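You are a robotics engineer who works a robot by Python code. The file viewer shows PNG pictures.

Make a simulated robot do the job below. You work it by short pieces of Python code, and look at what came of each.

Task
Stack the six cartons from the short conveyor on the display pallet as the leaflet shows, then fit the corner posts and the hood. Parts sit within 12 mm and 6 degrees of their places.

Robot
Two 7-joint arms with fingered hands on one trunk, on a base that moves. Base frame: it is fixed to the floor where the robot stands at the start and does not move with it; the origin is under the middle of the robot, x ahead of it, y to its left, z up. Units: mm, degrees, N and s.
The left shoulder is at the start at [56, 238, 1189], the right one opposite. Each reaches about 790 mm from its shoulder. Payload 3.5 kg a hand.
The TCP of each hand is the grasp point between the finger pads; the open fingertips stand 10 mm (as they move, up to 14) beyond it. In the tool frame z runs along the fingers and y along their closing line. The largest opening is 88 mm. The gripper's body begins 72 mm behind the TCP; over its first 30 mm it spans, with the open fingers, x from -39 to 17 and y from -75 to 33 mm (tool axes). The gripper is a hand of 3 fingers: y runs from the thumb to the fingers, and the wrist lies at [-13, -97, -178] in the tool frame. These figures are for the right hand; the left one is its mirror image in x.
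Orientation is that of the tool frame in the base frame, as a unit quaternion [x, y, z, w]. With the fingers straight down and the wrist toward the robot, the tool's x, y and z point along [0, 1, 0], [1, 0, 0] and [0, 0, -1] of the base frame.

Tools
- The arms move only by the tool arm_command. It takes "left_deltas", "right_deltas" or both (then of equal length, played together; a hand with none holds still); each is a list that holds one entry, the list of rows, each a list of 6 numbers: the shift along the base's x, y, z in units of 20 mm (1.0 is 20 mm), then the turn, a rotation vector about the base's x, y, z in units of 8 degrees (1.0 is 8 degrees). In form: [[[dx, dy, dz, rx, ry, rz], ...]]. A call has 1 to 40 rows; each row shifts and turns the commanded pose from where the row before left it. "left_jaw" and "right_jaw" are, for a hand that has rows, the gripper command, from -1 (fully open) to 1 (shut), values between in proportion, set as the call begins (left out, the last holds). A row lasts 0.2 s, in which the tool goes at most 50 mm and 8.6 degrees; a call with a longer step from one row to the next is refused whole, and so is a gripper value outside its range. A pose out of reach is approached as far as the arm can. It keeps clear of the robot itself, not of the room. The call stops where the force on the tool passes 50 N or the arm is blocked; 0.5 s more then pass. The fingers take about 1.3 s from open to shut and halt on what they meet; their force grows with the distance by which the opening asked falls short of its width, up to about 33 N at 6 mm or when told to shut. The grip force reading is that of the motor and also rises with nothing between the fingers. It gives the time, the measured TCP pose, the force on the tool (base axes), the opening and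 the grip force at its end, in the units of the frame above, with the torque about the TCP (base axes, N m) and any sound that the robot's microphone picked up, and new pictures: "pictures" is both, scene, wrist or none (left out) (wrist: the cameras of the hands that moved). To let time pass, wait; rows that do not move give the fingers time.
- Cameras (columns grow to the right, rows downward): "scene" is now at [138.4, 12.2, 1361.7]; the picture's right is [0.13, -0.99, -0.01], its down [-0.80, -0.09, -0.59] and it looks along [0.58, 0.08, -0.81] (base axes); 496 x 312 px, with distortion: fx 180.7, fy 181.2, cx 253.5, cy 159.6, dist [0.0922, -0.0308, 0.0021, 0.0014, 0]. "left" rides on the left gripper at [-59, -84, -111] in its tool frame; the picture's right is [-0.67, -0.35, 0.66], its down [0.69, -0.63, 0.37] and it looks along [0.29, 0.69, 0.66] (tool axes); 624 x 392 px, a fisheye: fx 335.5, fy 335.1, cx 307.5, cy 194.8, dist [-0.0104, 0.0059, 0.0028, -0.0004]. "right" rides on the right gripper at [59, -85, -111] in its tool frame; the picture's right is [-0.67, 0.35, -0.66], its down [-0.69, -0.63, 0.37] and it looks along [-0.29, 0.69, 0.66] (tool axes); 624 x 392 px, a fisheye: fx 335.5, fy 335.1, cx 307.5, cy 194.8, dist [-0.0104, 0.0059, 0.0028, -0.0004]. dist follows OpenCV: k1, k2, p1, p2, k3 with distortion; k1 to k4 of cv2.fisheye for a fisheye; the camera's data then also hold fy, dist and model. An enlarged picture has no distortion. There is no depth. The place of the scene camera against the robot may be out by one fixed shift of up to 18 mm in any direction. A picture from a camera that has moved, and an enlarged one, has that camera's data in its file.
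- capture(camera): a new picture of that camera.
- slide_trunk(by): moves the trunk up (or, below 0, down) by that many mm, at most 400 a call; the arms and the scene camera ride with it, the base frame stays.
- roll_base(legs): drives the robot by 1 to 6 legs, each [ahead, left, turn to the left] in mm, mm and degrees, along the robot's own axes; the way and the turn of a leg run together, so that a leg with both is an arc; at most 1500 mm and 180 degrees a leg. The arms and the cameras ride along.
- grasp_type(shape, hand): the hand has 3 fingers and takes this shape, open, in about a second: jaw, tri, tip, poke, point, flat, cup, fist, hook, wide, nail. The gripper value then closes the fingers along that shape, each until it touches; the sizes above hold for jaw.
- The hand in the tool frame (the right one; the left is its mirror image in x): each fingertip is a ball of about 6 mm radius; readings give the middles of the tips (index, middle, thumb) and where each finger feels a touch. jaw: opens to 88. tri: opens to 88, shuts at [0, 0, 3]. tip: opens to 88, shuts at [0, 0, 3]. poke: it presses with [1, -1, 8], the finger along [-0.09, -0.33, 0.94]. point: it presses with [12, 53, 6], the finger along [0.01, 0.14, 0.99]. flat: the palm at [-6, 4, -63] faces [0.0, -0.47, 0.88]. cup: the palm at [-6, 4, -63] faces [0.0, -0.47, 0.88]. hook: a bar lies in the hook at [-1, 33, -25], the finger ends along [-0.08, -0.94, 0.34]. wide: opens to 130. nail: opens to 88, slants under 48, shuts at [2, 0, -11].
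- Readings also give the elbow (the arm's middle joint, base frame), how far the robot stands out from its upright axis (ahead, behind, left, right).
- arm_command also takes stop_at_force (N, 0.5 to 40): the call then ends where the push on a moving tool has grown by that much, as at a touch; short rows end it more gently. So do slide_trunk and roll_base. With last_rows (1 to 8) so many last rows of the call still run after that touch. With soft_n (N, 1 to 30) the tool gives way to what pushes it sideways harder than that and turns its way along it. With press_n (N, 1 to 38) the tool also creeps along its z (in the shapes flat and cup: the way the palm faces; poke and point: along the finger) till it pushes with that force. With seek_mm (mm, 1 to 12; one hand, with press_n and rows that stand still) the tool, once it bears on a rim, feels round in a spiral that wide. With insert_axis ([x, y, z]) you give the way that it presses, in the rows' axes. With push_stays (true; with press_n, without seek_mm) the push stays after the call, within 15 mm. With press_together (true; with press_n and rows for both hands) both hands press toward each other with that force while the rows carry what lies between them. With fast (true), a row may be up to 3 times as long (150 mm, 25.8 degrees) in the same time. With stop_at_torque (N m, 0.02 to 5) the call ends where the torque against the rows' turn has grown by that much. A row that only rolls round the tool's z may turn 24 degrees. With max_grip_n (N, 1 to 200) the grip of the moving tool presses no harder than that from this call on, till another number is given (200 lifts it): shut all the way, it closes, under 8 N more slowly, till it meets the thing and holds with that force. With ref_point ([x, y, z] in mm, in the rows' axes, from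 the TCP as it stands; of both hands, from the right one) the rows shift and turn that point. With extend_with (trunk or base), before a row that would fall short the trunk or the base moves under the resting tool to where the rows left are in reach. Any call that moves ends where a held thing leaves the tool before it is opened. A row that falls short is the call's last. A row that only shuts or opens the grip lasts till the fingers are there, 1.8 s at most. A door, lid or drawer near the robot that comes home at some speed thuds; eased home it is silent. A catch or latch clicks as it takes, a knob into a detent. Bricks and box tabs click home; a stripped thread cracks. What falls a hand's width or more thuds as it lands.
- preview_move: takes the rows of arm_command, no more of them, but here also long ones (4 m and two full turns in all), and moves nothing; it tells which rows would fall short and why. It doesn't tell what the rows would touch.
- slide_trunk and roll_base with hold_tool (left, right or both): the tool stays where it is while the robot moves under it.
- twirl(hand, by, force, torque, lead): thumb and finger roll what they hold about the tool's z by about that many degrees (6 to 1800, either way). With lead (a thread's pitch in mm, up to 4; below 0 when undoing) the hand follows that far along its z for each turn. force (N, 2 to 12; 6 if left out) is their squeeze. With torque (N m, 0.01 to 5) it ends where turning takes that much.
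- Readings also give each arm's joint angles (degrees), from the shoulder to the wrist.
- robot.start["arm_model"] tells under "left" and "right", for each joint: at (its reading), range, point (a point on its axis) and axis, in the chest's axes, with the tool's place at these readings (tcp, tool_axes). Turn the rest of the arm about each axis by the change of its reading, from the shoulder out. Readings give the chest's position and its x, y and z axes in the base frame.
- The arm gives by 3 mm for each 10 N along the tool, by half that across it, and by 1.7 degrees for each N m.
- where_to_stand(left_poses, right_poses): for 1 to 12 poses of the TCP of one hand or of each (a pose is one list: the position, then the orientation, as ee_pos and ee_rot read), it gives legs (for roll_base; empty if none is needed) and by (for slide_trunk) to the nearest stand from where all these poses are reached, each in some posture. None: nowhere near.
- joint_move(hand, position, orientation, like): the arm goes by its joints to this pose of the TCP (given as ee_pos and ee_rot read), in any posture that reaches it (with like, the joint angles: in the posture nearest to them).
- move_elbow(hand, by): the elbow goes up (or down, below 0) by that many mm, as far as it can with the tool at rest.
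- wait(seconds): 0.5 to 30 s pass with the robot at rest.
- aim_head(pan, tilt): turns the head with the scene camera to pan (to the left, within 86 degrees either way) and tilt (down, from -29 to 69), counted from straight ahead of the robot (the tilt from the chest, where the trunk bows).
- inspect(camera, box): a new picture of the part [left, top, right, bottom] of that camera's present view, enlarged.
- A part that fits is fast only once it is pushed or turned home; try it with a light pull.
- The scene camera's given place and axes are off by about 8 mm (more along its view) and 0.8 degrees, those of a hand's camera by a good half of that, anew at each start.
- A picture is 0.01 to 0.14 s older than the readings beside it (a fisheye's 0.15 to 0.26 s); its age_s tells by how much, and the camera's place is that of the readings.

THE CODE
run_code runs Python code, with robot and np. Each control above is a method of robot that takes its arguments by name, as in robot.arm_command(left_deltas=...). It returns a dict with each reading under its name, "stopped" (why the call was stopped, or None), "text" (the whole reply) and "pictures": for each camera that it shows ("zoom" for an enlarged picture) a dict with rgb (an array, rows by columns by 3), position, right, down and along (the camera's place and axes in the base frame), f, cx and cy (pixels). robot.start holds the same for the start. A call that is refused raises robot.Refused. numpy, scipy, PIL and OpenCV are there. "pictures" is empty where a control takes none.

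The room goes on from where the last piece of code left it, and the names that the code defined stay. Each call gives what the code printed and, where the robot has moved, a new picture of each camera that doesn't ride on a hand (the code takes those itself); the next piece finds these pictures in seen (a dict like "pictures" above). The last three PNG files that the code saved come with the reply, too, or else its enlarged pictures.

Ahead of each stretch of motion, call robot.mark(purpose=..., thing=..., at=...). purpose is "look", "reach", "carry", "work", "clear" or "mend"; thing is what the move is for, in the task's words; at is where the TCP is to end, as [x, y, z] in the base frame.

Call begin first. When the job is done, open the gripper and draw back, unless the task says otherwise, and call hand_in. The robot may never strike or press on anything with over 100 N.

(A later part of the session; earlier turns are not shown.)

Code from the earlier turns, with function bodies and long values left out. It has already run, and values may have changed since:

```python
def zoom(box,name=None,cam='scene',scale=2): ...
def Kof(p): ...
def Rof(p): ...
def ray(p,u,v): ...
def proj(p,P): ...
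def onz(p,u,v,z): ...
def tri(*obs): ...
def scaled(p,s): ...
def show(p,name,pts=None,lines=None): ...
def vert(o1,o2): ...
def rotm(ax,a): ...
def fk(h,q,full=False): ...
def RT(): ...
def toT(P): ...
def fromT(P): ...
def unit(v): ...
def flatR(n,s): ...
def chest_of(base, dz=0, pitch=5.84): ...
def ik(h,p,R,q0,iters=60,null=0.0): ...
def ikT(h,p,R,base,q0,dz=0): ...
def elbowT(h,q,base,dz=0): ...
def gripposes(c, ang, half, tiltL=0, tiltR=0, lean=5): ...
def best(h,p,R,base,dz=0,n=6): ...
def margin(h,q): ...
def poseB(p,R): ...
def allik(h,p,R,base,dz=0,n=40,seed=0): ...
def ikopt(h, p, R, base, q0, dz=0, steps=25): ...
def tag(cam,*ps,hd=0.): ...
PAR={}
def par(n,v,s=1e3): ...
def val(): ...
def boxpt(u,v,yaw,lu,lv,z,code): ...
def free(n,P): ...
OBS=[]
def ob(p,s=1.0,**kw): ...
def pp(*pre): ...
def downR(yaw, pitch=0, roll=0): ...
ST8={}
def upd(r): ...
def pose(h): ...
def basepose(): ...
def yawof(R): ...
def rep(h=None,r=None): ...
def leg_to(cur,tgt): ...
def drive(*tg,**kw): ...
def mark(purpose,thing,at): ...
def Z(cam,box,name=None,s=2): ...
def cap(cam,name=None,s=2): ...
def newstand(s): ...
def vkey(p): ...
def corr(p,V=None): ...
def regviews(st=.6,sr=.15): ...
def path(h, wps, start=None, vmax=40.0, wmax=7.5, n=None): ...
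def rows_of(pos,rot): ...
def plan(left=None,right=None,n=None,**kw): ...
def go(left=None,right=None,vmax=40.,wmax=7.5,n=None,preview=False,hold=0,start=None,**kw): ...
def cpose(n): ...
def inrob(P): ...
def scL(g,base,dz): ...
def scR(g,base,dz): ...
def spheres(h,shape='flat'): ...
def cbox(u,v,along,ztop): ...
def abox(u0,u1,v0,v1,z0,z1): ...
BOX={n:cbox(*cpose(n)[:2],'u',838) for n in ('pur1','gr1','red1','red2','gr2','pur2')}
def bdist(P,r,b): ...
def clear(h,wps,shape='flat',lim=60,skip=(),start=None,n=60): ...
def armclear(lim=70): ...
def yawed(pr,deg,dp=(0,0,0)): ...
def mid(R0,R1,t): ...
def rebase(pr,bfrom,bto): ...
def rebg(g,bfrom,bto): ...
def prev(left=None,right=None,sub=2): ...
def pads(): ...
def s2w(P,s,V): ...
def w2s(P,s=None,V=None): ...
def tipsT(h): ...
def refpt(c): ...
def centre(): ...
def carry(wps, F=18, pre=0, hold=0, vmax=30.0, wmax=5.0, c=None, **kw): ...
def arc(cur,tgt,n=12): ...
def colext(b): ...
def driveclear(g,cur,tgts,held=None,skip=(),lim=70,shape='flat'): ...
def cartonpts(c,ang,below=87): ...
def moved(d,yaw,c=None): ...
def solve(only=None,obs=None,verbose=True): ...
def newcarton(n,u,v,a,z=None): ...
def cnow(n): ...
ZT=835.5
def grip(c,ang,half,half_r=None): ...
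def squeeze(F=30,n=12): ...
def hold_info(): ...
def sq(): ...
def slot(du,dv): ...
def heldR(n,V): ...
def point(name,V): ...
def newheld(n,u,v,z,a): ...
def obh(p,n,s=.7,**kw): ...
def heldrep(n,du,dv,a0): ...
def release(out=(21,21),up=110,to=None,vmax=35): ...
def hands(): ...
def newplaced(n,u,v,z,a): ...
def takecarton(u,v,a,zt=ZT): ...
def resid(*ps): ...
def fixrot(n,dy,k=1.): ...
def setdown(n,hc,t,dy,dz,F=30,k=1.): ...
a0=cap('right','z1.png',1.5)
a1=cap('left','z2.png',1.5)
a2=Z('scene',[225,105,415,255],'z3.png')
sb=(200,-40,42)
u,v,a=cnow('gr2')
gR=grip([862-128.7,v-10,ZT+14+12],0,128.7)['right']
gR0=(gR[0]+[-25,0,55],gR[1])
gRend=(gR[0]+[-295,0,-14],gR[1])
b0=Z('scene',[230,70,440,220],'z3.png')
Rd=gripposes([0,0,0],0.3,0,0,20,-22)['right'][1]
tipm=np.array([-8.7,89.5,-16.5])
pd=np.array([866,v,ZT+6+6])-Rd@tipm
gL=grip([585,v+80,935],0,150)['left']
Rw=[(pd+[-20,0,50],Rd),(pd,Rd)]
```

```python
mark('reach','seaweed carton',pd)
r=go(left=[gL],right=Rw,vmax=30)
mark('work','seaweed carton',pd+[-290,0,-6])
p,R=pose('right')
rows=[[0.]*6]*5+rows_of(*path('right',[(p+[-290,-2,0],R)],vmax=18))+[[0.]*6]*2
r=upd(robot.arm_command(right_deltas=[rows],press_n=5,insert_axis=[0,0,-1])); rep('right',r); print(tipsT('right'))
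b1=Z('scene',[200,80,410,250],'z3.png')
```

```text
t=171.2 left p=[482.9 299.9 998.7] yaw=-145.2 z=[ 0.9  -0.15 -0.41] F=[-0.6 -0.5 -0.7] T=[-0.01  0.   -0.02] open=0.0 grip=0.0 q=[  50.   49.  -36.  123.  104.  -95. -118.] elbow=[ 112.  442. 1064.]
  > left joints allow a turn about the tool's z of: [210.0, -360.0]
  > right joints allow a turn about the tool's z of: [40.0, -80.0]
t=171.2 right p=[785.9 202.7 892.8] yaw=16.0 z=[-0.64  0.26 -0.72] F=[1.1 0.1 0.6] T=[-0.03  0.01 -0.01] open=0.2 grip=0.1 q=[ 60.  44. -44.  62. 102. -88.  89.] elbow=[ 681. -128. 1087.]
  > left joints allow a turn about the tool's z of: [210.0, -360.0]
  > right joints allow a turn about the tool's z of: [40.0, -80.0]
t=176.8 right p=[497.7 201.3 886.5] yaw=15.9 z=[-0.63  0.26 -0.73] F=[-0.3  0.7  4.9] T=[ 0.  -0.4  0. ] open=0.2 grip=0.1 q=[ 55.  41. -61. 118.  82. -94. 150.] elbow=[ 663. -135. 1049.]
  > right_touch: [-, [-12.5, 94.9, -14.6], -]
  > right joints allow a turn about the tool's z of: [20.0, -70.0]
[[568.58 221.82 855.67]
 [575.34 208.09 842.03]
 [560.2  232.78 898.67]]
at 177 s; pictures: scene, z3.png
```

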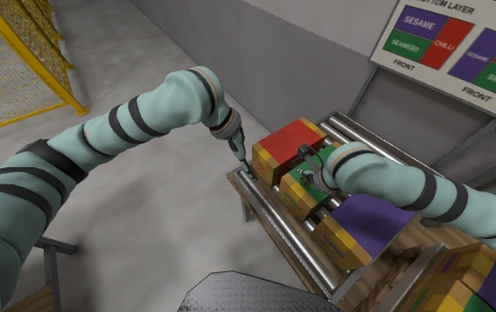

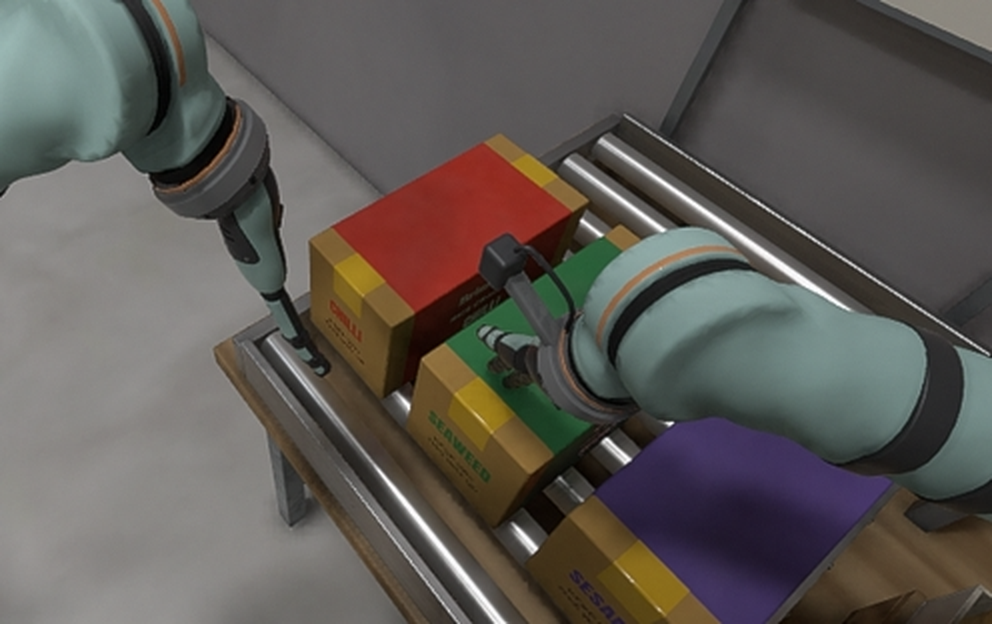

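```python
ob(b0,.8,red2_FL_l=(405,179),red2_FR_l=(503,252),red2_BL_l=(538,104),gr2_FL_l=(542,278),gr2_FR_l=(669,372),pur2_FL_l=(713,404),pur2_FR_l=(877,527),pur2_BL_l=(846,287))
newcarton('r3',630,372,0); newcarton('g3',630,208,0); newcarton('p3',630,44,0); PAR['p3a'][2]=.5
ob(b1,.8,r3_FL_l=(331,227),r3_FR_l=(415,310),r3_BL_l=(483,143),r3_BR_l=(574,210),g3_FL_l=(446,342),g3_FR_l=(556,454),g3_BL_l=(605,236),p3_FL_l=(594,493))
regviews(); solve(verbose=False); pp('s11','r3','g3','p3'); resid(b0,b1)
for n in ('red2','gr2','pur2'): BOX.pop(n)
for n in ('r3','g3','p3'): BOX[n]=cbox(*cnow(n)[:2],'u',ZT); print(n,cnow(n))
u,v,a=cnow('g3'); g=grip([u,v,868],a,128.7+12,128.7+12)
p,R=pose('right'); Rw=[(p+[5,0,45],R),(g['right'][0]+[-25,0,35],mid(R,g['right'][1],.85)),g['right']]
Lw=[g['left']]
clear('left',Lw); clear('right',Rw); go(left=Lw,right=Rw,preview=True)
```

```text
s11u=-3.7±1.4, s11v=0.2±1.6, s11a=0.1±0.1, r3u=658.7±2.4, r3v=375.4±2.6, r3a=0.4±0.3, g3u=659.7±2.2, g3v=208.7±2.4, g3a=0.2±0.3, p3u=659.9±2.3, p3v=44.2±2.4, p3a=-0.0±0.5

r3 [663.22 374.25   0.28]
g3 [663.96 207.56   0.09]
p3 [663.79  43.07  -0.11]
left clearance {'g3': 29}
right clearance {'g3': 0}
10 rows: every row is in reach
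left fingertips at the last pose, as now bent (base frame): [[415.0, 372.0, 870.0], [423.0, 353.0, 868.0], [400.0, 405.0, 899.0]]
right fingertips at the last pose, as now bent (base frame): [[678.0, 490.0, 875.0], [685.0, 480.0, 858.0], [683.0, 499.0, 919.0]]
at 177 s; pictures: scene
```

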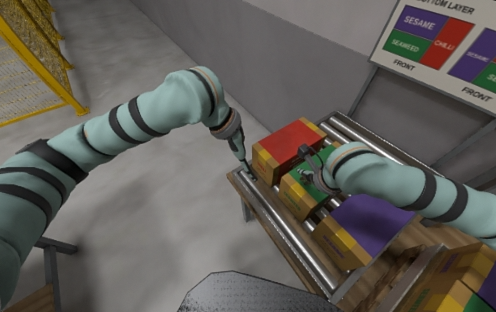

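```python
p,R=pose('right'); mark('work','seaweed carton',p+[-45,0,0])
rows=rows_of(*path('right',[(p+[-45,0,0],R)],vmax=9))+[[0.]*6]*3
r=upd(robot.arm_command(right_deltas=[rows],press_n=5,insert_axis=[0,0,-1])); rep('right',r); print(tipsT('right'))
b2=Z('scene',[200,80,410,250],'z3.png')
```

```text
t=179.0 right p=[452.2 201.8 886.3] yaw=15.8 z=[-0.63  0.26 -0.73] F=[ 0.9 -0.5  5.9] T=[ 0.02 -0.47 -0.03] open=0.2 grip=0.1 q=[ 56.  37. -65. 122.  80. -99. 160.] elbow=[ 651. -111. 1043.]
  > right_touch: [-, [-13.2, 94.9, -14.3], -]
  > right joints allow a turn about the tool's z of: [10.0, -360.0]
[[523.2  222.16 855.59]
 [529.95 208.41 841.96]
 [514.77 233.12 898.58]]
at 179 s; pictures: scene, z3.png
```

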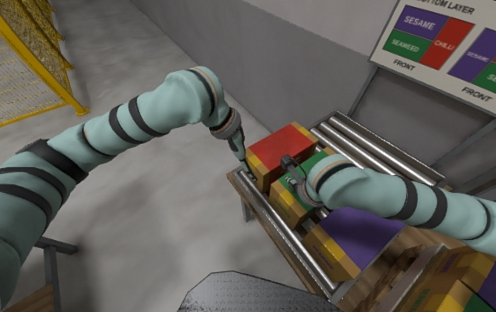

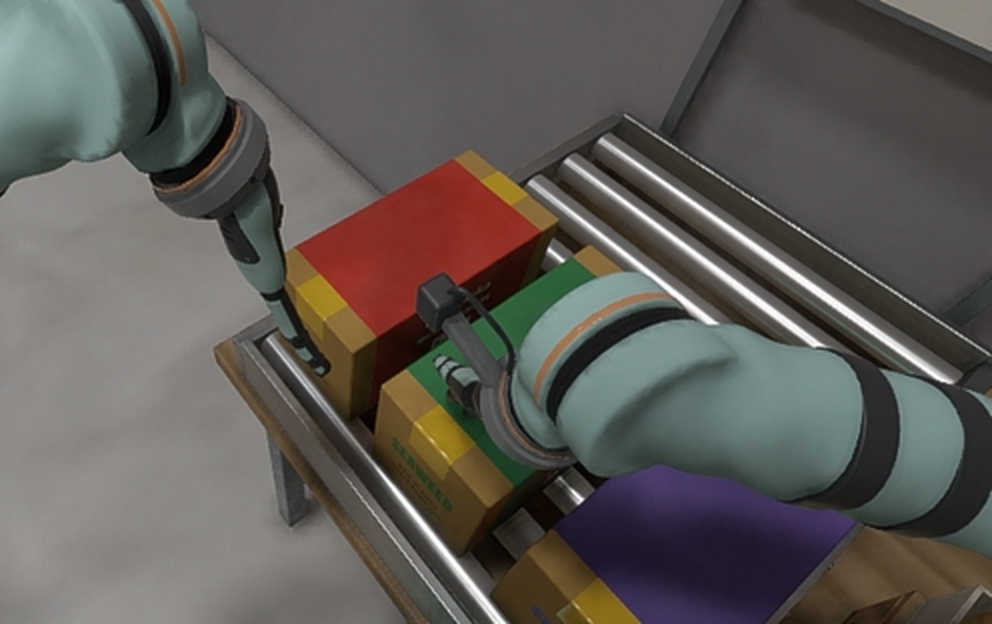

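```python
print(onz(corr(b2),407,370,ZT),onz(corr(b2),572,257,ZT))
for n in ('r3','g3','p3'): BOX[n]=cbox(cnow(n)[0]-45,cnow(n)[1],'u',ZT)
u,v,a=cnow('g3'); u-=45; g=grip([u,v,868],a,128.7+12,128.7+12)
mark('reach','seaweed carton',[u+80,v-12,823])
p,R=pose('right'); Rw=[(p+[3,0,45],R),(g['right'][0]+[-25,0,35],mid(R,g['right'][1],.85)),g['right']]
pl,Rl=pose('left'); Lw=[(pl+[0,-5,0],Rl),g['left']]
r=go(left=Lw,right=Rw,vmax=36); pads()
c0=cap('right','z1.png',1.5); c1=cap('left','z2.png',1.5)
```

```text
[512.   270.28 835.5 ] [717.24 273.14 835.5 ]
t=181.8 left p=[526.  219.4 934.7] yaw=-145.3 z=[ 0.9  -0.15 -0.41] F=[-0.6 -0.7  0.9] T=[-0.04 -0.01  0.  ] open=0.0 grip=0.1 q=[  47.   32.  -47.  119.   85.  -94. -113.] elbow=[ 169.  396. 1002.]
  > left joints allow a turn about the tool's z of: [210.0, -180.0]
  > right joints allow a turn about the tool's z of: [50.0, -80.0]
t=181.8 right p=[711.2 193.5 927.8] yaw=42.2 z=[-0.91  0.18 -0.39] F=[-0.1 -0.7  0.1] T=[ 0.    0.01 -0.01] open=0.2 grip=0.1 q=[  58.   44.  -41.   64.  130. -100.   87.] elbow=[ 676. -135. 1081.]
  > left joints allow a turn about the tool's z of: [210.0, -180.0]
  > right joints allow a turn about the tool's z of: [50.0, -80.0]
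left pad [478.  196.3 870.1] tips [[471.4, 207.6, 871.7], [473.0, 186.2, 868.9], [470.0, 242.9, 899.6]]
right pad [758.2 223.  865.1] tips [[759.7, 227.9, 874.3], [763.7, 216.2, 857.1], [768.1, 234.9, 918.1]]
at 182 s; pictures: scene, z1.png, z2.png
```

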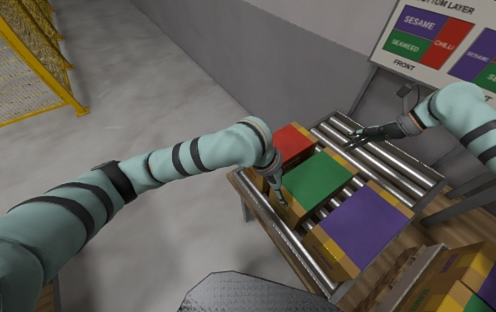

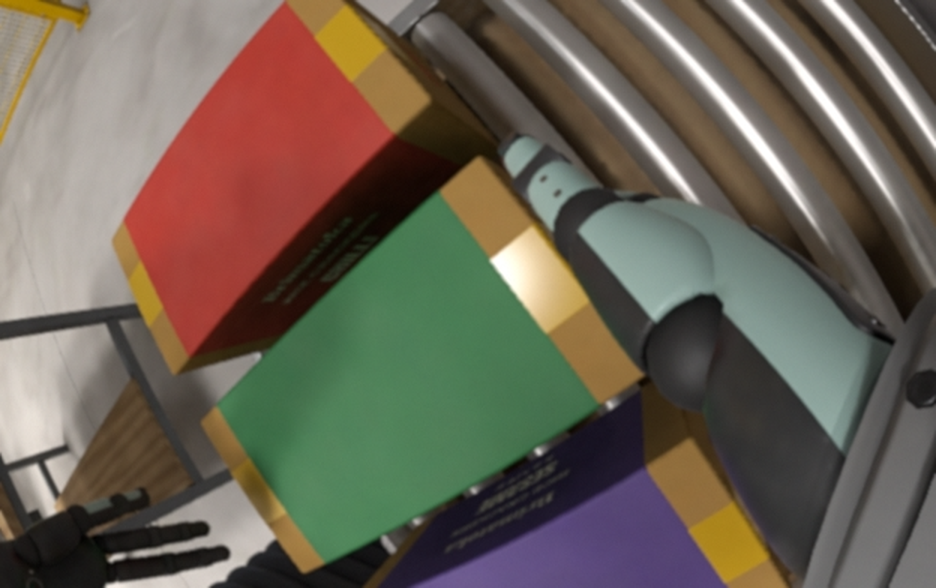

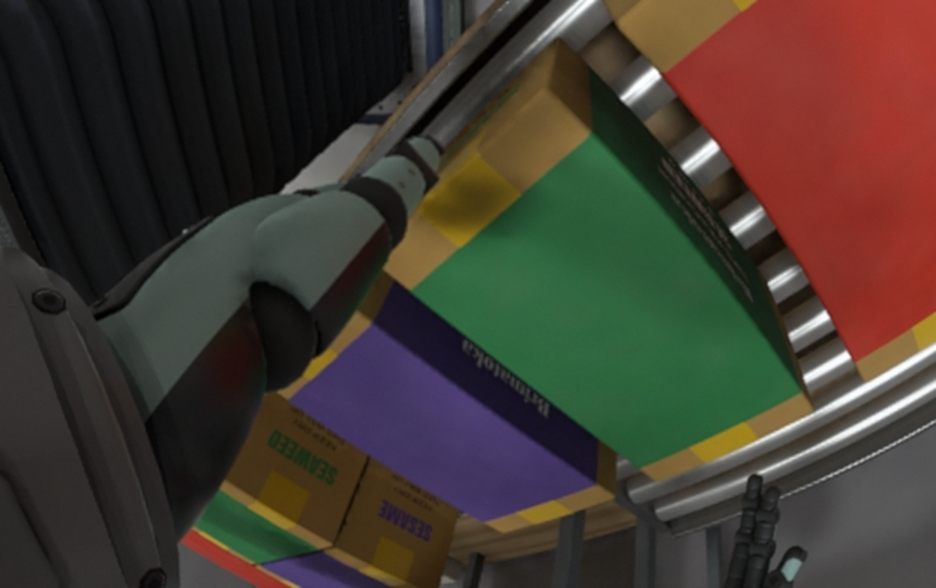

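```python
newcarton('g4',615,208,0); newcarton('r4',615,374,0); newcarton('p4',615,44,0)
ob(c0,.6,g4_BL_l=(440,191),g4_BR_l=(600,405),g4_FL_l=(216,406),g4_FR_l=(326,564),r4_BR_l=(396,133),r4_FL_l=(124,221),r4_FR_l=(189,357),p4_BL_l=(644,467))
ob(c1,.6,g4_FL_l=(592,133),g4_FR_l=(410,291),g4_BL_l=(803,391),g4_BR_l=(639,469),r4_FR_l=(663,73),r4_BR_l=(855,363),p4_FR_l=(289,399),p4_BR_l=(484,521),p4_BL_l=(598,484))
regviews(); solve(verbose=False); pp('s11','g4','r4','p4'); u,v,a=cnow('g4'); print(u,v,a); resid(c0,c1)
r=takecarton(u,v,a); BOX.pop('g3')
b=basepose(); c=centre(); pb=(152,-172,-35)
cmid=rebase(([480,20,980],np.eye(3)),(0,0,0),b)[0]; ym=(-90-pb[2])+b[2]-a
gm=moved(cmid-c,ym); driveclear(gm,b,[pb],held=cartonpts(cmid,ym,63))
s=[gm,rebg(grip([577,-387,980],-90,125),pb,b),rebg(grip([577,-387,945],-90,125),pb,b)]
prev([x['left'] for x in s],[x['right'] for x in s])
```

```text
s11u=-3.8±1.4, s11v=0.2±1.6, s11a=0.1±0.1, g4u=616.1±1.6, g4v=209.5±1.7, g4a=0.5±0.2, r4u=615.1±1.8, r4v=374.0±1.7, r4a=0.5±0.2, p4u=616.7±1.6, p4v=47.2±1.8, p4a=-0.1±0.4
620.3813900128687 208.48691120895123 0.4114428930191649

t=183.8 left p=[538.5 219.  823.4] yaw=-144.5 z=[ 0.9  -0.14 -0.41] F=[-2.2 -0.3  1.2] T=[-0.02  0.17 -0.02] open=0.0 grip=0.1 q=[  37.   26.  -51.  104.   70.  -80. -130.] elbow=[147. 353. 954.]
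  > left_touch: [[-9.9, 79.1, -15.9], [8.8, 87.1, -12.3], -]
  > right_touch: [[9.6, 78.3, -15.0], -, -]
  > left joints allow a turn about the tool's z of: [210.0, -190.0]
  > right joints allow a turn about the tool's z of: [30.0, -50.0]
t=183.8 right p=[700.3 196.2 821.8] yaw=41.2 z=[-0.9   0.18 -0.4 ] F=[0.9 0.7 0.2] T=[ 0.07 -0.14 -0.03] open=0.2 grip=0.0 q=[ 53.  35. -42.  50. 120. -92.  72.] elbow=[ 652. -113. 1037.]
  > left_touch: [[-9.9, 79.1, -15.9], [8.8, 87.1, -12.3], -]
  > right_touch: [[9.6, 78.3, -15.0], -, -]
  > left joints allow a turn about the tool's z of: [210.0, -190.0]
  > right joints allow a turn about the tool's z of: [30.0, -50.0]
t=186.5 left p=[546.9 217.7 821.8] yaw=-144.6 z=[ 0.89 -0.13 -0.43] F=[-31.6   1.   -0.9] T=[-0.11  0.36  0.3 ] open=0.0 grip=0.1 q=[  39.   25.  -52.  102.   71.  -80. -129.] elbow=[160. 351. 958.]
t=186.5 right p=[697.2 196.5 823.7] yaw=38.0 z=[-0.89  0.21 -0.41] F=[32.  -1.2 -4.2] T=[-0.06 -0.4  -0.87] open=0.2 grip=0.0 q=[ 51.  36. -42.  56. 118. -89.  76.] elbow=[ 654. -126. 1035.]
  > left_touch: [[-8.7, 80.1, -17.2], [9.9, 88.5, -13.8], [-18.2, 5.2, -56.6]]
  > right_touch: [[9.6, 79.9, -18.2], [-9.5, 87.7, -14.5], [27.6, 26.2, -46.2]]
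  > left joints allow a turn about the tool's z of: [210.0, -190.0]
  > right joints allow a turn about the tool's z of: [40.0, -60.0]
left tips n [-58.  -57.  -57.1]
right tips n [-57.  -57.4 -56.1]
pad distance 250.9
left {}
right {'posts': 57}
held {'posts': 65, 'A': 30, 'B': 30, 'C': 30}
column reaches u 398
every row is in reach
at 186 s; pictures: scene
```

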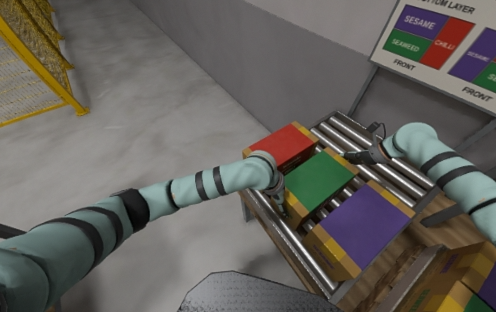

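```python
mark('carry','seaweed carton',[570,-462,1008])
cmid=rebase(([480,45,982],np.eye(3)),(0,0,0),b)[0]
r=carry([((0,0,70),0),((-3,2,165),-.5),(cmid-c,ym)],F=30,hold=5,vmax=24); hold_info(); print(sq())
assert min(sq()[0])>23 and sq()[1]>6 and not r['stopped']
r=drive(pb); STAND=12; newstand(12); print(sq(),centre())
assert min(sq()[0])>21
t,ta=slot(-65.5,-65.5); c=centre(); d=np.r_[t[0]+2,t[1],963]-c
r=carry([(d,(-35-basepose()[2])+.3)],F=30,hold=3,vmax=14)
d0=cap('right','z1.png',1.5); d1=cap('left','z2.png',1.5); d2=Z('scene',[170,75,360,235],'z3.png')
```

```text
t=191.2 left p=[ 450.3  335.6 1044.3] yaw=-159.1 z=[ 0.84 -0.34 -0.43] F=[-27.3   7.2  -4.1] T=[0.28 0.32 0.21] open=0.0 grip=0.0 q=[  53.   59.  -32.  119.  126.  -99. -136.] elbow=[  86.  464. 1111.]
t=191.2 right p=[ 590.4  284.  1043.4] yaw=24.8 z=[-0.82  0.4  -0.42] F=[28.  -6.7 -3.4] T=[-0.25 -0.25 -0.67] open=0.2 grip=0.0 q=[ 71.  45. -49.  93. 118. -85. 130.] elbow=[ 689. -109. 1136.]
  > left_touch: [[-10.6, 80.6, -19.6], [7.3, 89.2, -13.9], [-22.2, 3.8, -56.9]]
  > right_touch: [[8.9, 79.8, -18.5], [-9.9, 89.2, -14.9], [24.9, 26.1, -48.1]]
  > left joints allow a turn about the tool's z of: [300.0, -250.0]
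  > right joints allow a turn about the tool's z of: [50.0, -160.0]
centre [521.3 311.6 981.4] moved [-101.4  103.2  221.1]
left tips n [-58.5 -58.7 -57.3]
right tips n [-58.3 -58.6 -60.6]
pad distance 249.6
([28.2, 28.8], 7.5)
base [ 155.9 -168.2  -34.9] None
([30.1, 30.7], 7.4) [ 573.91 -401.61  980.98]
t=210.4 left p=[ 586.3 -310.9 1026.9] yaw=123.7 z=[-0.14 -0.89 -0.44] F=[-0.7 31.7 -4.8] T=[ 0.68 -0.08 -0.02] open=0.0 grip=0.1 q=[  49.   60.  -31.  120.  125.  -98. -139.] elbow=[ 616.   75. 1100.]
t=210.4 right p=[ 570.7 -461.3 1024.6] yaw=-52.4 z=[ 0.2   0.88 -0.43] F=[  1.5 -30.1  -2.7] T=[-0.57  0.09 -0.68] open=80.9 grip=0.1 q=[ 70.  43. -51.  93. 114. -83. 131.] elbow=[ 212. -654. 1126.]
  > left_touch: [[-8.8, 79.2, -17.7], [9.7, 87.1, -12.7], [-22.5, 3.3, -56.3]]
  > right_touch: [[9.2, 78.9, -18.0], [-8.8, 87.1, -12.8], [24.6, 27.1, -45.8]]
  > left joints allow a turn about the tool's z of: [290.0, -250.0]
  > right joints allow a turn about the tool's z of: [50.0, -160.0]
centre [ 580.5 -386.6  963.8] moved [  6.6  15.  -17.1]
at 210 s; pictures: scene, z1.png, z2.png, z3.png
```

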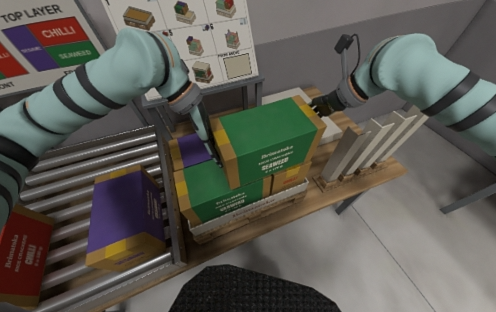

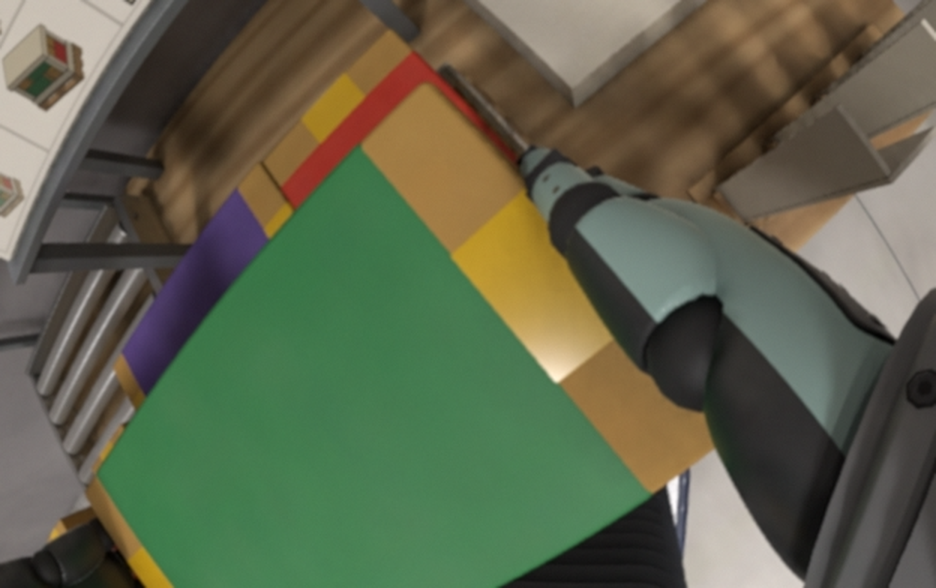

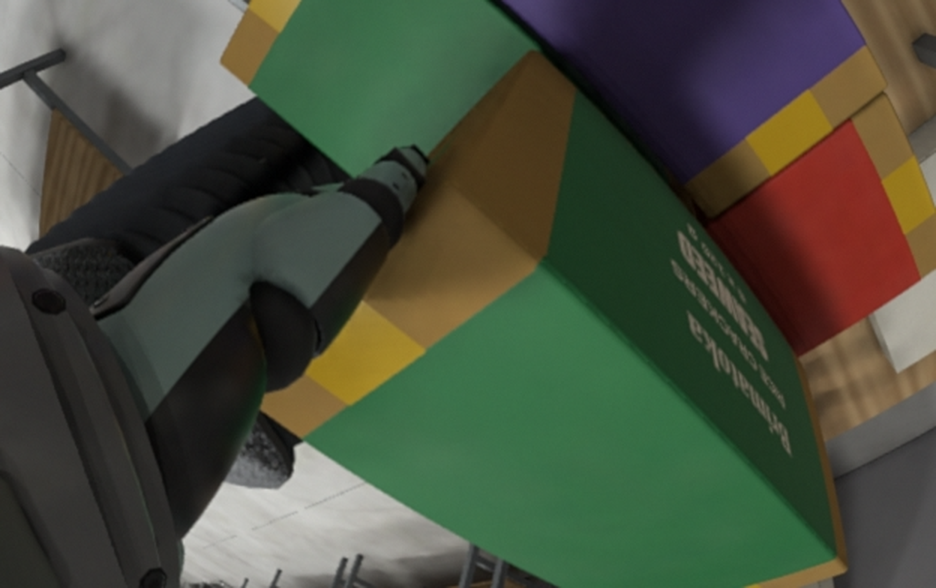

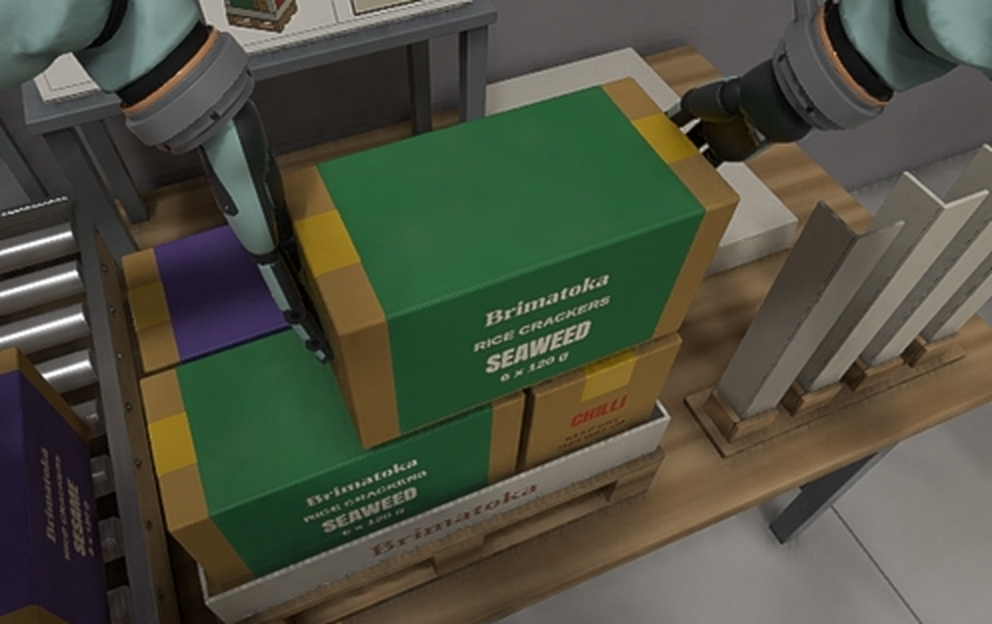

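```python
newheld('H4',578,-387,900,-90)
obh(d0,'H4',BL_l=(360,144),BR_l=(652,494),FL_l=(97,473)); obh(d0,'HC',BR_l=(415,51),BL_l=(281,186)); obh(d0,'HP1',BL_l=(236,188),FL_l=(122,355)); ob(d0,.8,hood_FL=(572,90))
obh(d1,'H4',FL_l=(542,260),FR_l=(303,440),BL_l=(835,555),FL_lb=(576,90)); obh(d1,'HB',FR_l=(249,87)); obh(d1,'HP1',BL_l=(867,45),BR_l=(684,185)); obh(d1,'HC',BL_l=(851,120),BR_l=(922,277))
obh(d2,'H4',FL_l=(317,165),BL_l=(600,85),BR_l=(706,210),FR_l=(387,322),FR_lb=(400,436),BR_lb=(653,339)); obh(d2,'HB',FL_l=(176,369),FR_l=(209,516)); obh(d2,'HP1',FL_l=(154,247),FR_l=(180,362))
ob(d2,.7,tray_FL=(205,601),tray_FR=(671,418)); obh(d2,'HC',1.,FR=(683,346))
regviews(); solve(verbose=False); hc,t,dy=heldrep('H4',-65.5,-65.5,-90); resid(d0,d1,d2); pp('HCz','HBz','z')
dz=hc[2]-(PAR['HCz'][0]+PAR['ztop'][0]-PAR['zroll'][0]); print('gap',dz)
assert abs(dy)<3 and np.linalg.norm(t-hc[:2])<12 and 5<dz<30
r=setdown('H4',hc,t+[.7,.7],dy,dz+2)
if sq()[1]<4: r=squeeze(7,9)
e0=cap('right','z1.png',1.5); e2=Z('scene',[170,75,360,235],'z3.png'); e1=cap('left',None,1.5)
```

```text
s12u=0.5±0.9, s12v=-0.8±1.1, s12a=0.1±0.1, H4u=579.5±0.9, H4v=-387.4±0.8, H4z=897.0±0.8, H4a=-88.7±0.2, H4p=0.3±0.2, H4r=1.8±0.2
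bottom middle [ 578.8 -387.   897. ] target [ 576.8 -386.5] shift [-1.9  0.5] yaw fix -1.14
right H4.BL.l [ 3. -4.]; right H4.BR.l [ 5. -2.]; left H4.FR.l [-0. -4.]; scene H4.FL.l [-3.  3.]; scene HC.FR [-0. -6.]; 
ztop=836.2±0.5, zroll=697.8±0.7, ztab=614.5±2.2, HBz=746.3±0.8, HCz=746.1±0.8
gap 12.5027943272612
shift [ 0.9  1.4 -0.1] rot [-0.28  1.82 -1.13]
t=212.7 left p=[ 590.6 -308.3 1012.3] yaw=124.9 z=[-0.16 -0.88 -0.44] F=[ 0.4 29.7  5. ] T=[ 1.08 -0.12  0.01] open=80.7 grip=0.0 q=[  47.   59.  -31.  117.  126.  -98. -142.] elbow=[ 611.   77. 1094.]
t=212.7 right p=[ 570.4 -458.  1014.3] yaw=-55.8 z=[ 0.21  0.87 -0.45] F=[ -0.2 -30.    3.5] T=[-0.97 -0.08 -0.74] open=80.9 grip=0.1 q=[ 70.  42. -52.  92. 113. -83. 133.] elbow=[ 216. -653. 1120.]
  > left_touch: [[-9.2, 77.6, -17.2], [10.0, 87.3, -13.0], [-21.4, 3.9, -57.7]]
  > right_touch: [[10.0, 77.5, -17.2], [-9.1, 87.1, -13.4], [26.3, 25.9, -46.4]]
  > left joints allow a turn about the tool's z of: [300.0, -250.0]
  > right joints allow a turn about the tool's z of: [50.0, -160.0]
centre [ 580.5 -384.1  951.9] moved [  0.1   2.5 -12. ]
([29.7, 30.0], -8.5) [ 0.66 31.02  5.78] [  0.39 -30.15   3.38]
t=215.0 left p=[ 590.4 -303.4 1013.2] yaw=126.6 z=[-0.17 -0.89 -0.42] F=[-1.3  5.   2.5] T=[0.37 0.13 0.  ] open=80.7 grip=0.1 q=[  45.   60.  -29.  118.  126.  -97. -144.] elbow=[ 610.   85. 1090.]
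t=215.0 right p=[ 568.  -461.1 1013.9] yaw=-53.1 z=[ 0.19  0.88 -0.43] F=[ 1.3 -7.6  3.2] T=[-0.58 -0.14 -0.13] open=80.9 grip=0.1 q=[ 70.  42. -52.  91. 114. -83. 130.] elbow=[ 214. -652. 1121.]
  > left_touch: [[-10.3, 77.4, -16.5], [9.1, 87.4, -13.0], [-21.7, 1.8, -56.0]]
  > right_touch: [[11.0, 78.0, -17.4], [-8.8, 87.2, -13.0], -]
  > left joints allow a turn about the tool's z of: [290.0, -250.0]
  > right joints allow a turn about the tool's z of: [50.0, -160.0]
left tips n [-54.3 -54.3 -57.7]
right tips n [-54.7 -55.2 -58.1]
pad distance 258.5
at 215 s; pictures: scene, z1.png, z3.png
```

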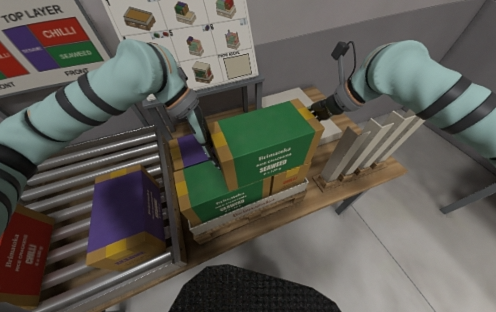

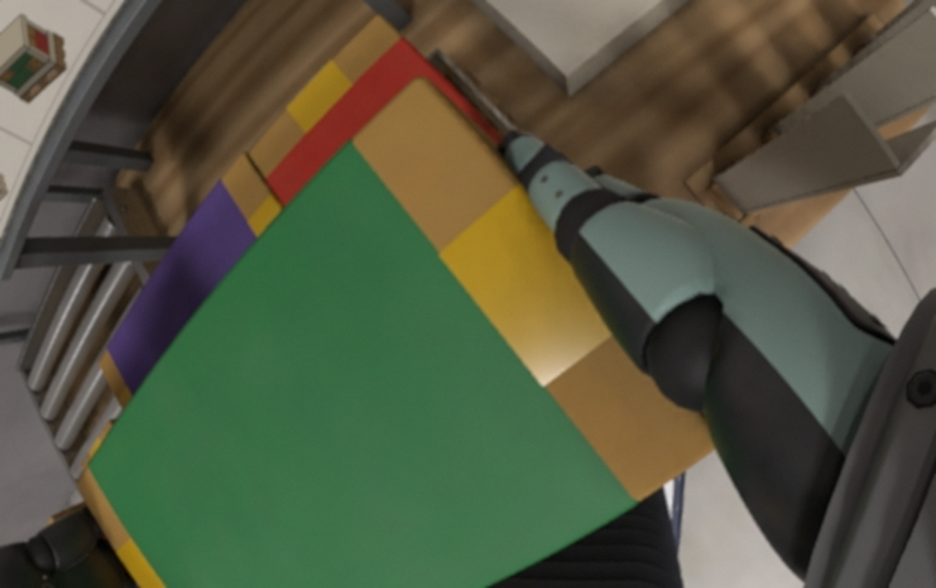

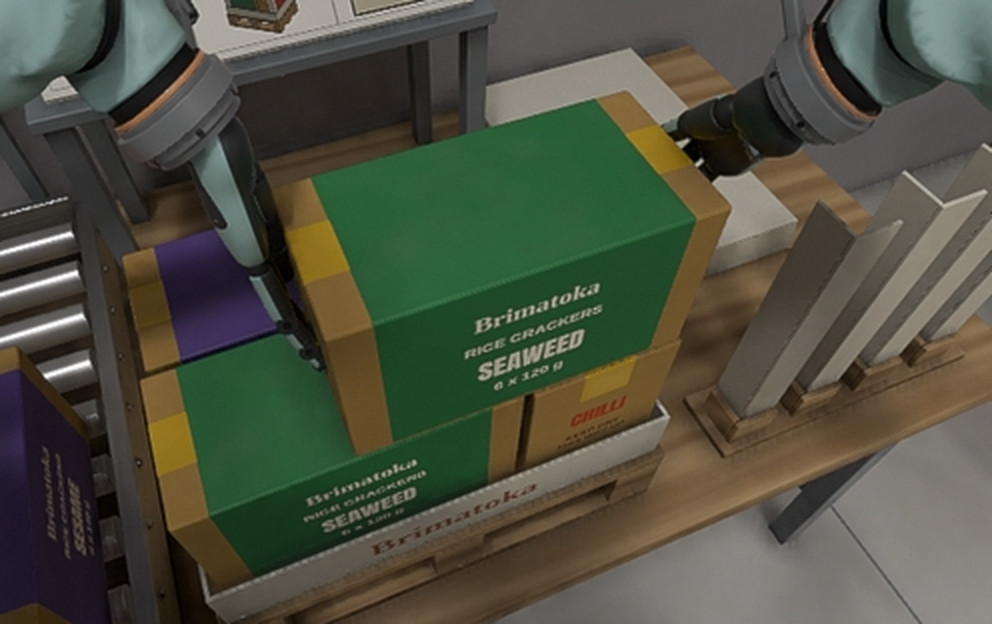

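```python
newplaced('HD',578,-387,885,-90)
obh(e0,'HD',BL_l=(352,139),BR_l=(639,502),FL_l=(88,465)); obh(e0,'HC',BR_l=(402,39),BL_l=(266,180)); obh(e0,'HP1',BL_l=(220,179),FL_l=(108,351))
obh(e2,'HD',FL_l=(312,178),BL_l=(595,99),BR_l=(696,222),FR_l=(373,326),FR_lb=(393,443),BR_lb=(650,348)); obh(e2,'HB',FL_l=(176,369),FR_l=(209,516)); ob(e2,.7,tray_FL=(205,601),tray_FR=(671,418))
regviews(); solve(verbose=False); hc,t,dy=heldrep('HD',-65.5,-65.5,-90); resid(e0,e2)
assert np.linalg.norm(t-hc[:2])<4 and hc[0]>t[0]-2 and hc[1]>t[1]-2
mark('clear','seaweed carton',pose('right')[0]+[0,-15,112])
r=release(out=(16,15),up=112)
BOX['D']=cbox(578,-387,'v',1024)
u,v,a=cnow('r4'); sb=(198,v-258,42); driveclear(hands(),basepose(),[sb])
mark('reach','chilli carton',[u+80,v-12,823])
r=drive(sb); STAND=13; newstand(13)
u,v,a=cnow('r4'); g=grip([u,v,868],a,128.7+12,128.7+12)
Lw=[(g['left'][0]+[-10,20,55],g['left'][1]),g['left']]; Rw=[(g['right'][0]+[-10,20,55],g['right'][1]),g['right']]
r=go(left=Lw,right=Rw); pads()
f0=cap('right','z1.png',1.5); f1=cap('left','z2.png',1.5)
```

```text
s12u=0.5±0.8, s12v=-1.0±1.0, s12a=0.1±0.1, HDu=578.1±0.9, HDv=-384.2±0.8, HDz=888.0±0.9, HDa=-89.9±0.2, HDp=-0.0±0.1, HDr=0.0±0.1
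bottom middle [ 577.3 -383.7  888. ] target [ 576.8 -386.4] shift [-0.6 -2.7] yaw fix 0.15

t=218.0 left p=[ 588.4 -291.5 1125.1] yaw=127.4 z=[-0.17 -0.9  -0.4 ] F=[ 0.3  0.5 -0.3] T=[ 0.    0.01 -0.03] open=0.1 grip=0.2 q=[  59.   69.  -26.  118.  144. -102. -137.] elbow=[ 625.   89. 1165.]
t=218.0 right p=[ 567.1 -475.8 1124.4] yaw=-52.2 z=[ 0.18  0.89 -0.41] F=[ 0.2  0.5 -0.6] T=[ 0.    0.04 -0.01] open=0.0 grip=0.0 q=[ 82.  47. -50.  88. 130. -92. 134.] elbow=[ 220. -663. 1190.]
  > left joints allow a turn about the tool's z of: [70.0, -210.0]
  > right joints allow a turn about the tool's z of: [40.0, -160.0]
off target {'left': array([-2. , -4.1, -0.1]), 'right': array([-0.9,  0.2, -1.5])}
left {'D': 35}
right {'D': 24}
column reaches u 420
base [194.5 119.6  42.8] None
t=224.6 left p=[523.4 383.2 932.9] yaw=-144.5 z=[ 0.9  -0.14 -0.41] F=[ 0.4 -0.6  0.5] T=[ 0.02 -0.02 -0.01] open=0.1 grip=0.1 q=[  52.   35.  -52.  118.   85.  -88. -112.] elbow=[ 163.  571. 1025.]
  > left joints allow a turn about the tool's z of: [210.0, -260.0]
  > right joints allow a turn about the tool's z of: [50.0, -80.0]
t=224.6 right p=[706.7 362.1 930.5] yaw=41.3 z=[-0.9   0.18 -0.4 ] F=[-0.4 -0.3 -0.3] T=[-0.04 -0.03  0.02] open=0.0 grip=0.1 q=[ 60.  46. -45.  64. 131. -97.  86.] elbow=[ 678.   29. 1090.]
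  > left joints allow a turn about the tool's z of: [210.0, -260.0]
  > right joints allow a turn about the tool's z of: [50.0, -80.0]
left pad [475.5 359.2 868.6] tips [[469.8, 370.2, 869.0], [470.3, 348.1, 867.3], [465.4, 406.4, 896.3]]
right pad [754.6 391.6 868.5] tips [[761.7, 397.6, 876.3], [760.3, 385.5, 860.4], [762.9, 403.4, 922.4]]
at 225 s; pictures: scene, z1.png, z2.png
```

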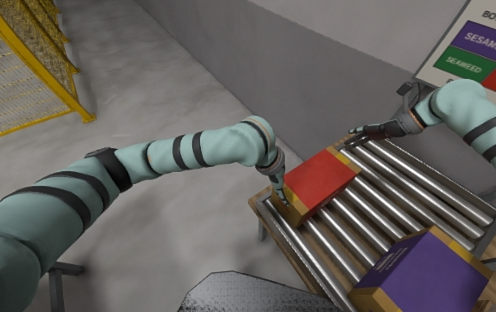

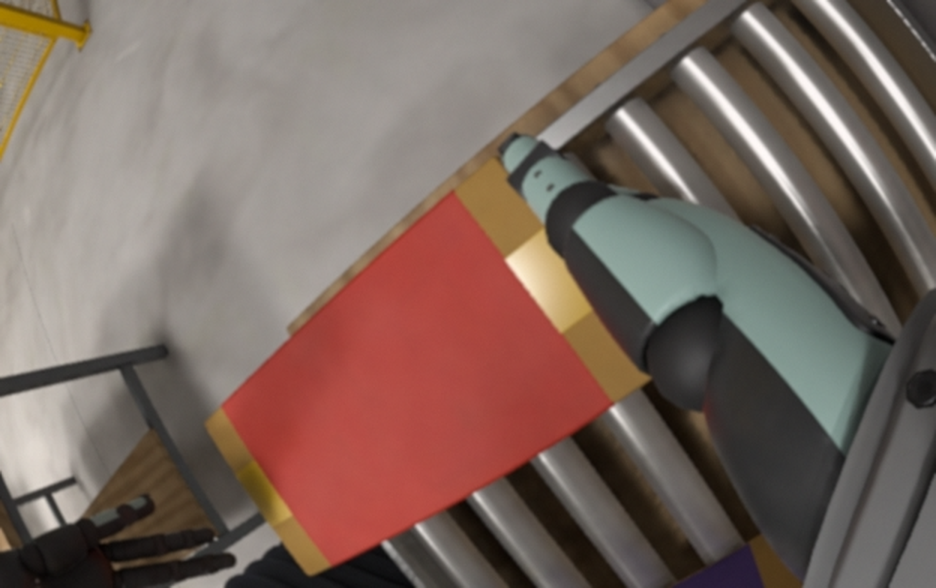

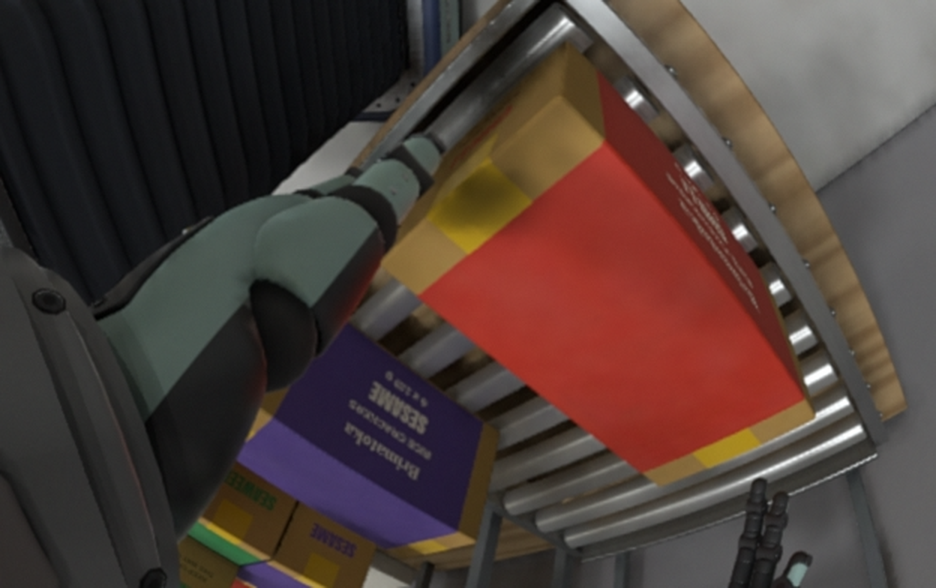

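```python
newcarton('r5',615,374,0); newcarton('p5',615,44,0)
ob(f0,.6,r5_BL_l=(453,189),r5_BR_l=(615,403),r5_FL_l=(221,406),r5_FR_l=(331,567),p5_BL_l=(748,544))
ob(f1,.6,r5_FL_l=(605,142),r5_FR_l=(417,297),r5_BL_l=(808,395),r5_BR_l=(642,474),p5_BL_l=(458,531),p5_FL_l=(270,418))
regviews(); solve(verbose=False); pp('s13','r5','p5'); u,v,a=cnow('r5'); print(u,v,a); resid(f0,f1)
r=takecarton(u,v,a); BOX.pop('r3')
b=basepose(); c=centre(); pb=(196,-186,-35); pm=(172,(b[1]+pb[1])/2,4)
cmid=rebase(([490,70,1118],np.eye(3)),(0,0,0),b)[0]; ym=(-90-pb[2])+b[2]-a
gm=moved(cmid-c,ym); driveclear(gm,b,[pm,pb],held=cartonpts(cmid,ym,63))
s=[gm,rebg(grip([720,-387,1100],-90,125),pb,b),rebg(grip([708,-387,948],-90,125),pb,b)]
prev([x['left'] for x in s],[x['right'] for x in s])
```

```text
s13u=-0.0±2.0, s13v=-0.0±2.0, s13a=-0.0±0.2, r5u=621.8±2.3, r5v=373.9±2.6, r5a=0.5±0.3, p5u=622.8±2.5, p5v=45.3±3.1, p5a=1.5±0.6
621.7920338447243 373.8954990928416 0.5123885577954443
right p5.BL.l [ 34. 113.]; left r5.BL.l [-3.  3.]; 
t=227.2 left p=[538.3 387.1 823.6] yaw=-144.4 z=[ 0.9  -0.14 -0.41] F=[ 0.4  0.4 -0.1] T=[ 0.    0.   -0.03] open=0.1 grip=0.1 q=[  42.   28.  -55.  102.   72.  -75. -130.] elbow=[151. 530. 972.]
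  > right_touch: [-, [-9.0, 87.7, -12.2], -]
  > left joints allow a turn about the tool's z of: [210.0, -200.0]
  > right joints allow a turn about the tool's z of: [30.0, -50.0]
t=227.2 right p=[702.  361.9 821.3] yaw=41.1 z=[-0.9   0.18 -0.4 ] F=[0.6 0.1 0. ] T=[ 0.05 -0.04 -0.02] open=0.0 grip=0.1 q=[ 55.  36. -45.  48. 123. -90.  70.] elbow=[ 650.   56. 1045.]
  > right_touch: [-, [-9.0, 87.7, -12.2], -]
  > left joints allow a turn about the tool's z of: [210.0, -200.0]
  > right joints allow a turn about the tool's z of: [30.0, -50.0]
t=229.9 left p=[548.2 387.3 822.6] yaw=-145.1 z=[ 0.89 -0.13 -0.43] F=[-31.6   0.8   0. ] T=[0.05 0.6  0.17] open=0.1 grip=0.0 q=[  44.   26.  -56.  100.   73.  -76. -129.] elbow=[160. 526. 975.]
t=229.9 right p=[696.7 361.9 823.4] yaw=38.1 z=[-0.89  0.21 -0.41] F=[32.4 -0.3 -2.2] T=[-0.21 -0.33 -0.85] open=80.6 grip=0.1 q=[ 53.  38. -45.  54. 121. -87.  74.] elbow=[ 654.   43. 1042.]
  > left_touch: [[-9.0, 80.2, -17.7], [9.8, 88.3, -14.9], [-18.6, 4.6, -55.7]]
  > right_touch: [[9.7, 79.9, -17.6], [-8.5, 87.8, -13.6], [26.0, 25.9, -46.5]]
  > left joints allow a turn about the tool's z of: [220.0, -190.0]
  > right joints allow a turn about the tool's z of: [40.0, -60.0]
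left tips n [-56.5 -57.3 -57.1]
right tips n [-57.2 -57.4 -57.6]
pad distance 249.0
left {}
right {}
held {'D': 31}
column reaches u 397
every row is in reach
at 230 s; pictures: scene
```

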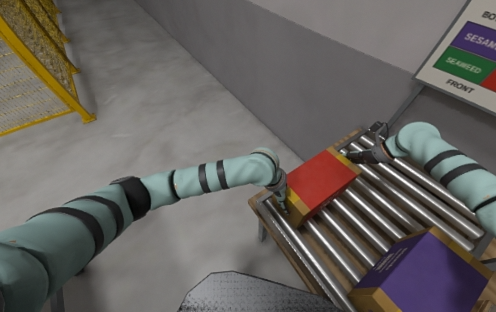

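```python
OBS[:]=[o for o in OBS if not (o[0] is f0 and o[1]=='p5.BL.l')]
mark('carry','chilli carton',[698,-462,1008])
r=carry([((-2,3,70),0),(cmid-c,ym)],F=30,hold=5,vmax=26); hold_info(); print(sq())
assert min(sq()[0])>23 and sq()[1]>6 and not r['stopped']
r=drive(pm,pb); STAND=14; newstand(14); print(sq(),centre())
assert min(sq()[0])>21
t,ta=slot(65.5,-65.5); c=centre(); d=np.r_[t[0]+18,t[1],966]-c; yy=(-35-basepose()[2])-.3
print(d)
r=carry([(d*[1,1,0]+[3,0,-8],yy),(d,yy)],F=30,hold=3,vmax=20); armclear()
g0=cap('right','z1.png',1.5); g1=cap('left','z2.png',1.5); g2=Z('scene',[170,70,360,235],'z3.png')
```

```text
t=235.2 left p=[ 435.3  528.3 1179.8] yaw=-158.7 z=[ 0.84 -0.32 -0.44] F=[-31.9   7.5  -5.1] T=[0.28 0.56 0.09] open=0.1 grip=0.0 q=[  75.   68.  -35.  109.  150. -107. -133.] elbow=[  80.  634. 1214.]
t=235.2 right p=[ 576.7  475.8 1178.5] yaw=25.1 z=[-0.82  0.39 -0.42] F=[31.6 -6.1 -3.4] T=[-0.22 -0.38 -0.79] open=0.0 grip=0.0 q=[ 91.  46. -53.  83. 134. -94. 136.] elbow=[ 677.   94. 1231.]
  > left_touch: [[-9.6, 79.6, -18.2], [8.7, 87.6, -14.2], [-23.4, 4.5, -56.4]]
  > right_touch: [[10.8, 79.8, -17.5], [-9.2, 88.4, -14.2], [26.1, 26.6, -47.4]]
  > left joints allow a turn about the tool's z of: [70.0, -210.0]
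  > right joints allow a turn about the tool's z of: [40.0, -160.0]
centre [ 506.8  503.7 1116.9] moved [-116.   127.6  356.2]
left tips n [-57.4 -57.5 -57.5]
right tips n [-58.7 -57.4 -59.2]
pad distance 251.0
([32.7, 32.2], 8.5)
base [ 189.5 -182.8  -36.4] None
([30.9, 31.0], 7.9) [ 629.38 -418.96 1117.11]
[  97.26   32.49 -151.11]
t=257.2 left p=[ 734.9 -311.4 1026.7] yaw=123.5 z=[-0.15 -0.89 -0.44] F=[-1.4 30.1 -4.1] T=[ 0.67 -0.11 -0.05] open=0.1 grip=0.1 q=[  51.   64.  -30.   97.  135. -104. -158.] elbow=[ 662.   56. 1123.]
t=257.2 right p=[ 714.7 -461.4 1025.5] yaw=-53.4 z=[ 0.21  0.88 -0.43] F=[  0.7 -30.2  -3.9] T=[-0.58  0.1  -0.71] open=0.0 grip=0.0 q=[ 84.  22. -57.  55. 118. -81. 116.] elbow=[ 342. -592. 1159.]
  > left_touch: [[-10.2, 79.0, -17.9], [8.9, 87.8, -13.1], [-20.9, 5.6, -55.8]]
  > right_touch: [[10.3, 79.1, -17.2], [-8.6, 88.4, -13.5], [23.8, 26.1, -48.2]]
  > left joints allow a turn about the tool's z of: [30.0, -250.0]
  > right joints allow a turn about the tool's z of: [20.0, -110.0]
centre [ 726.3 -386.8  964.1] moved [  96.9   32.1 -153. ]
left arm {}
right arm {}
at 257 s; pictures: scene, z1.png, z2.png, z3.png
```

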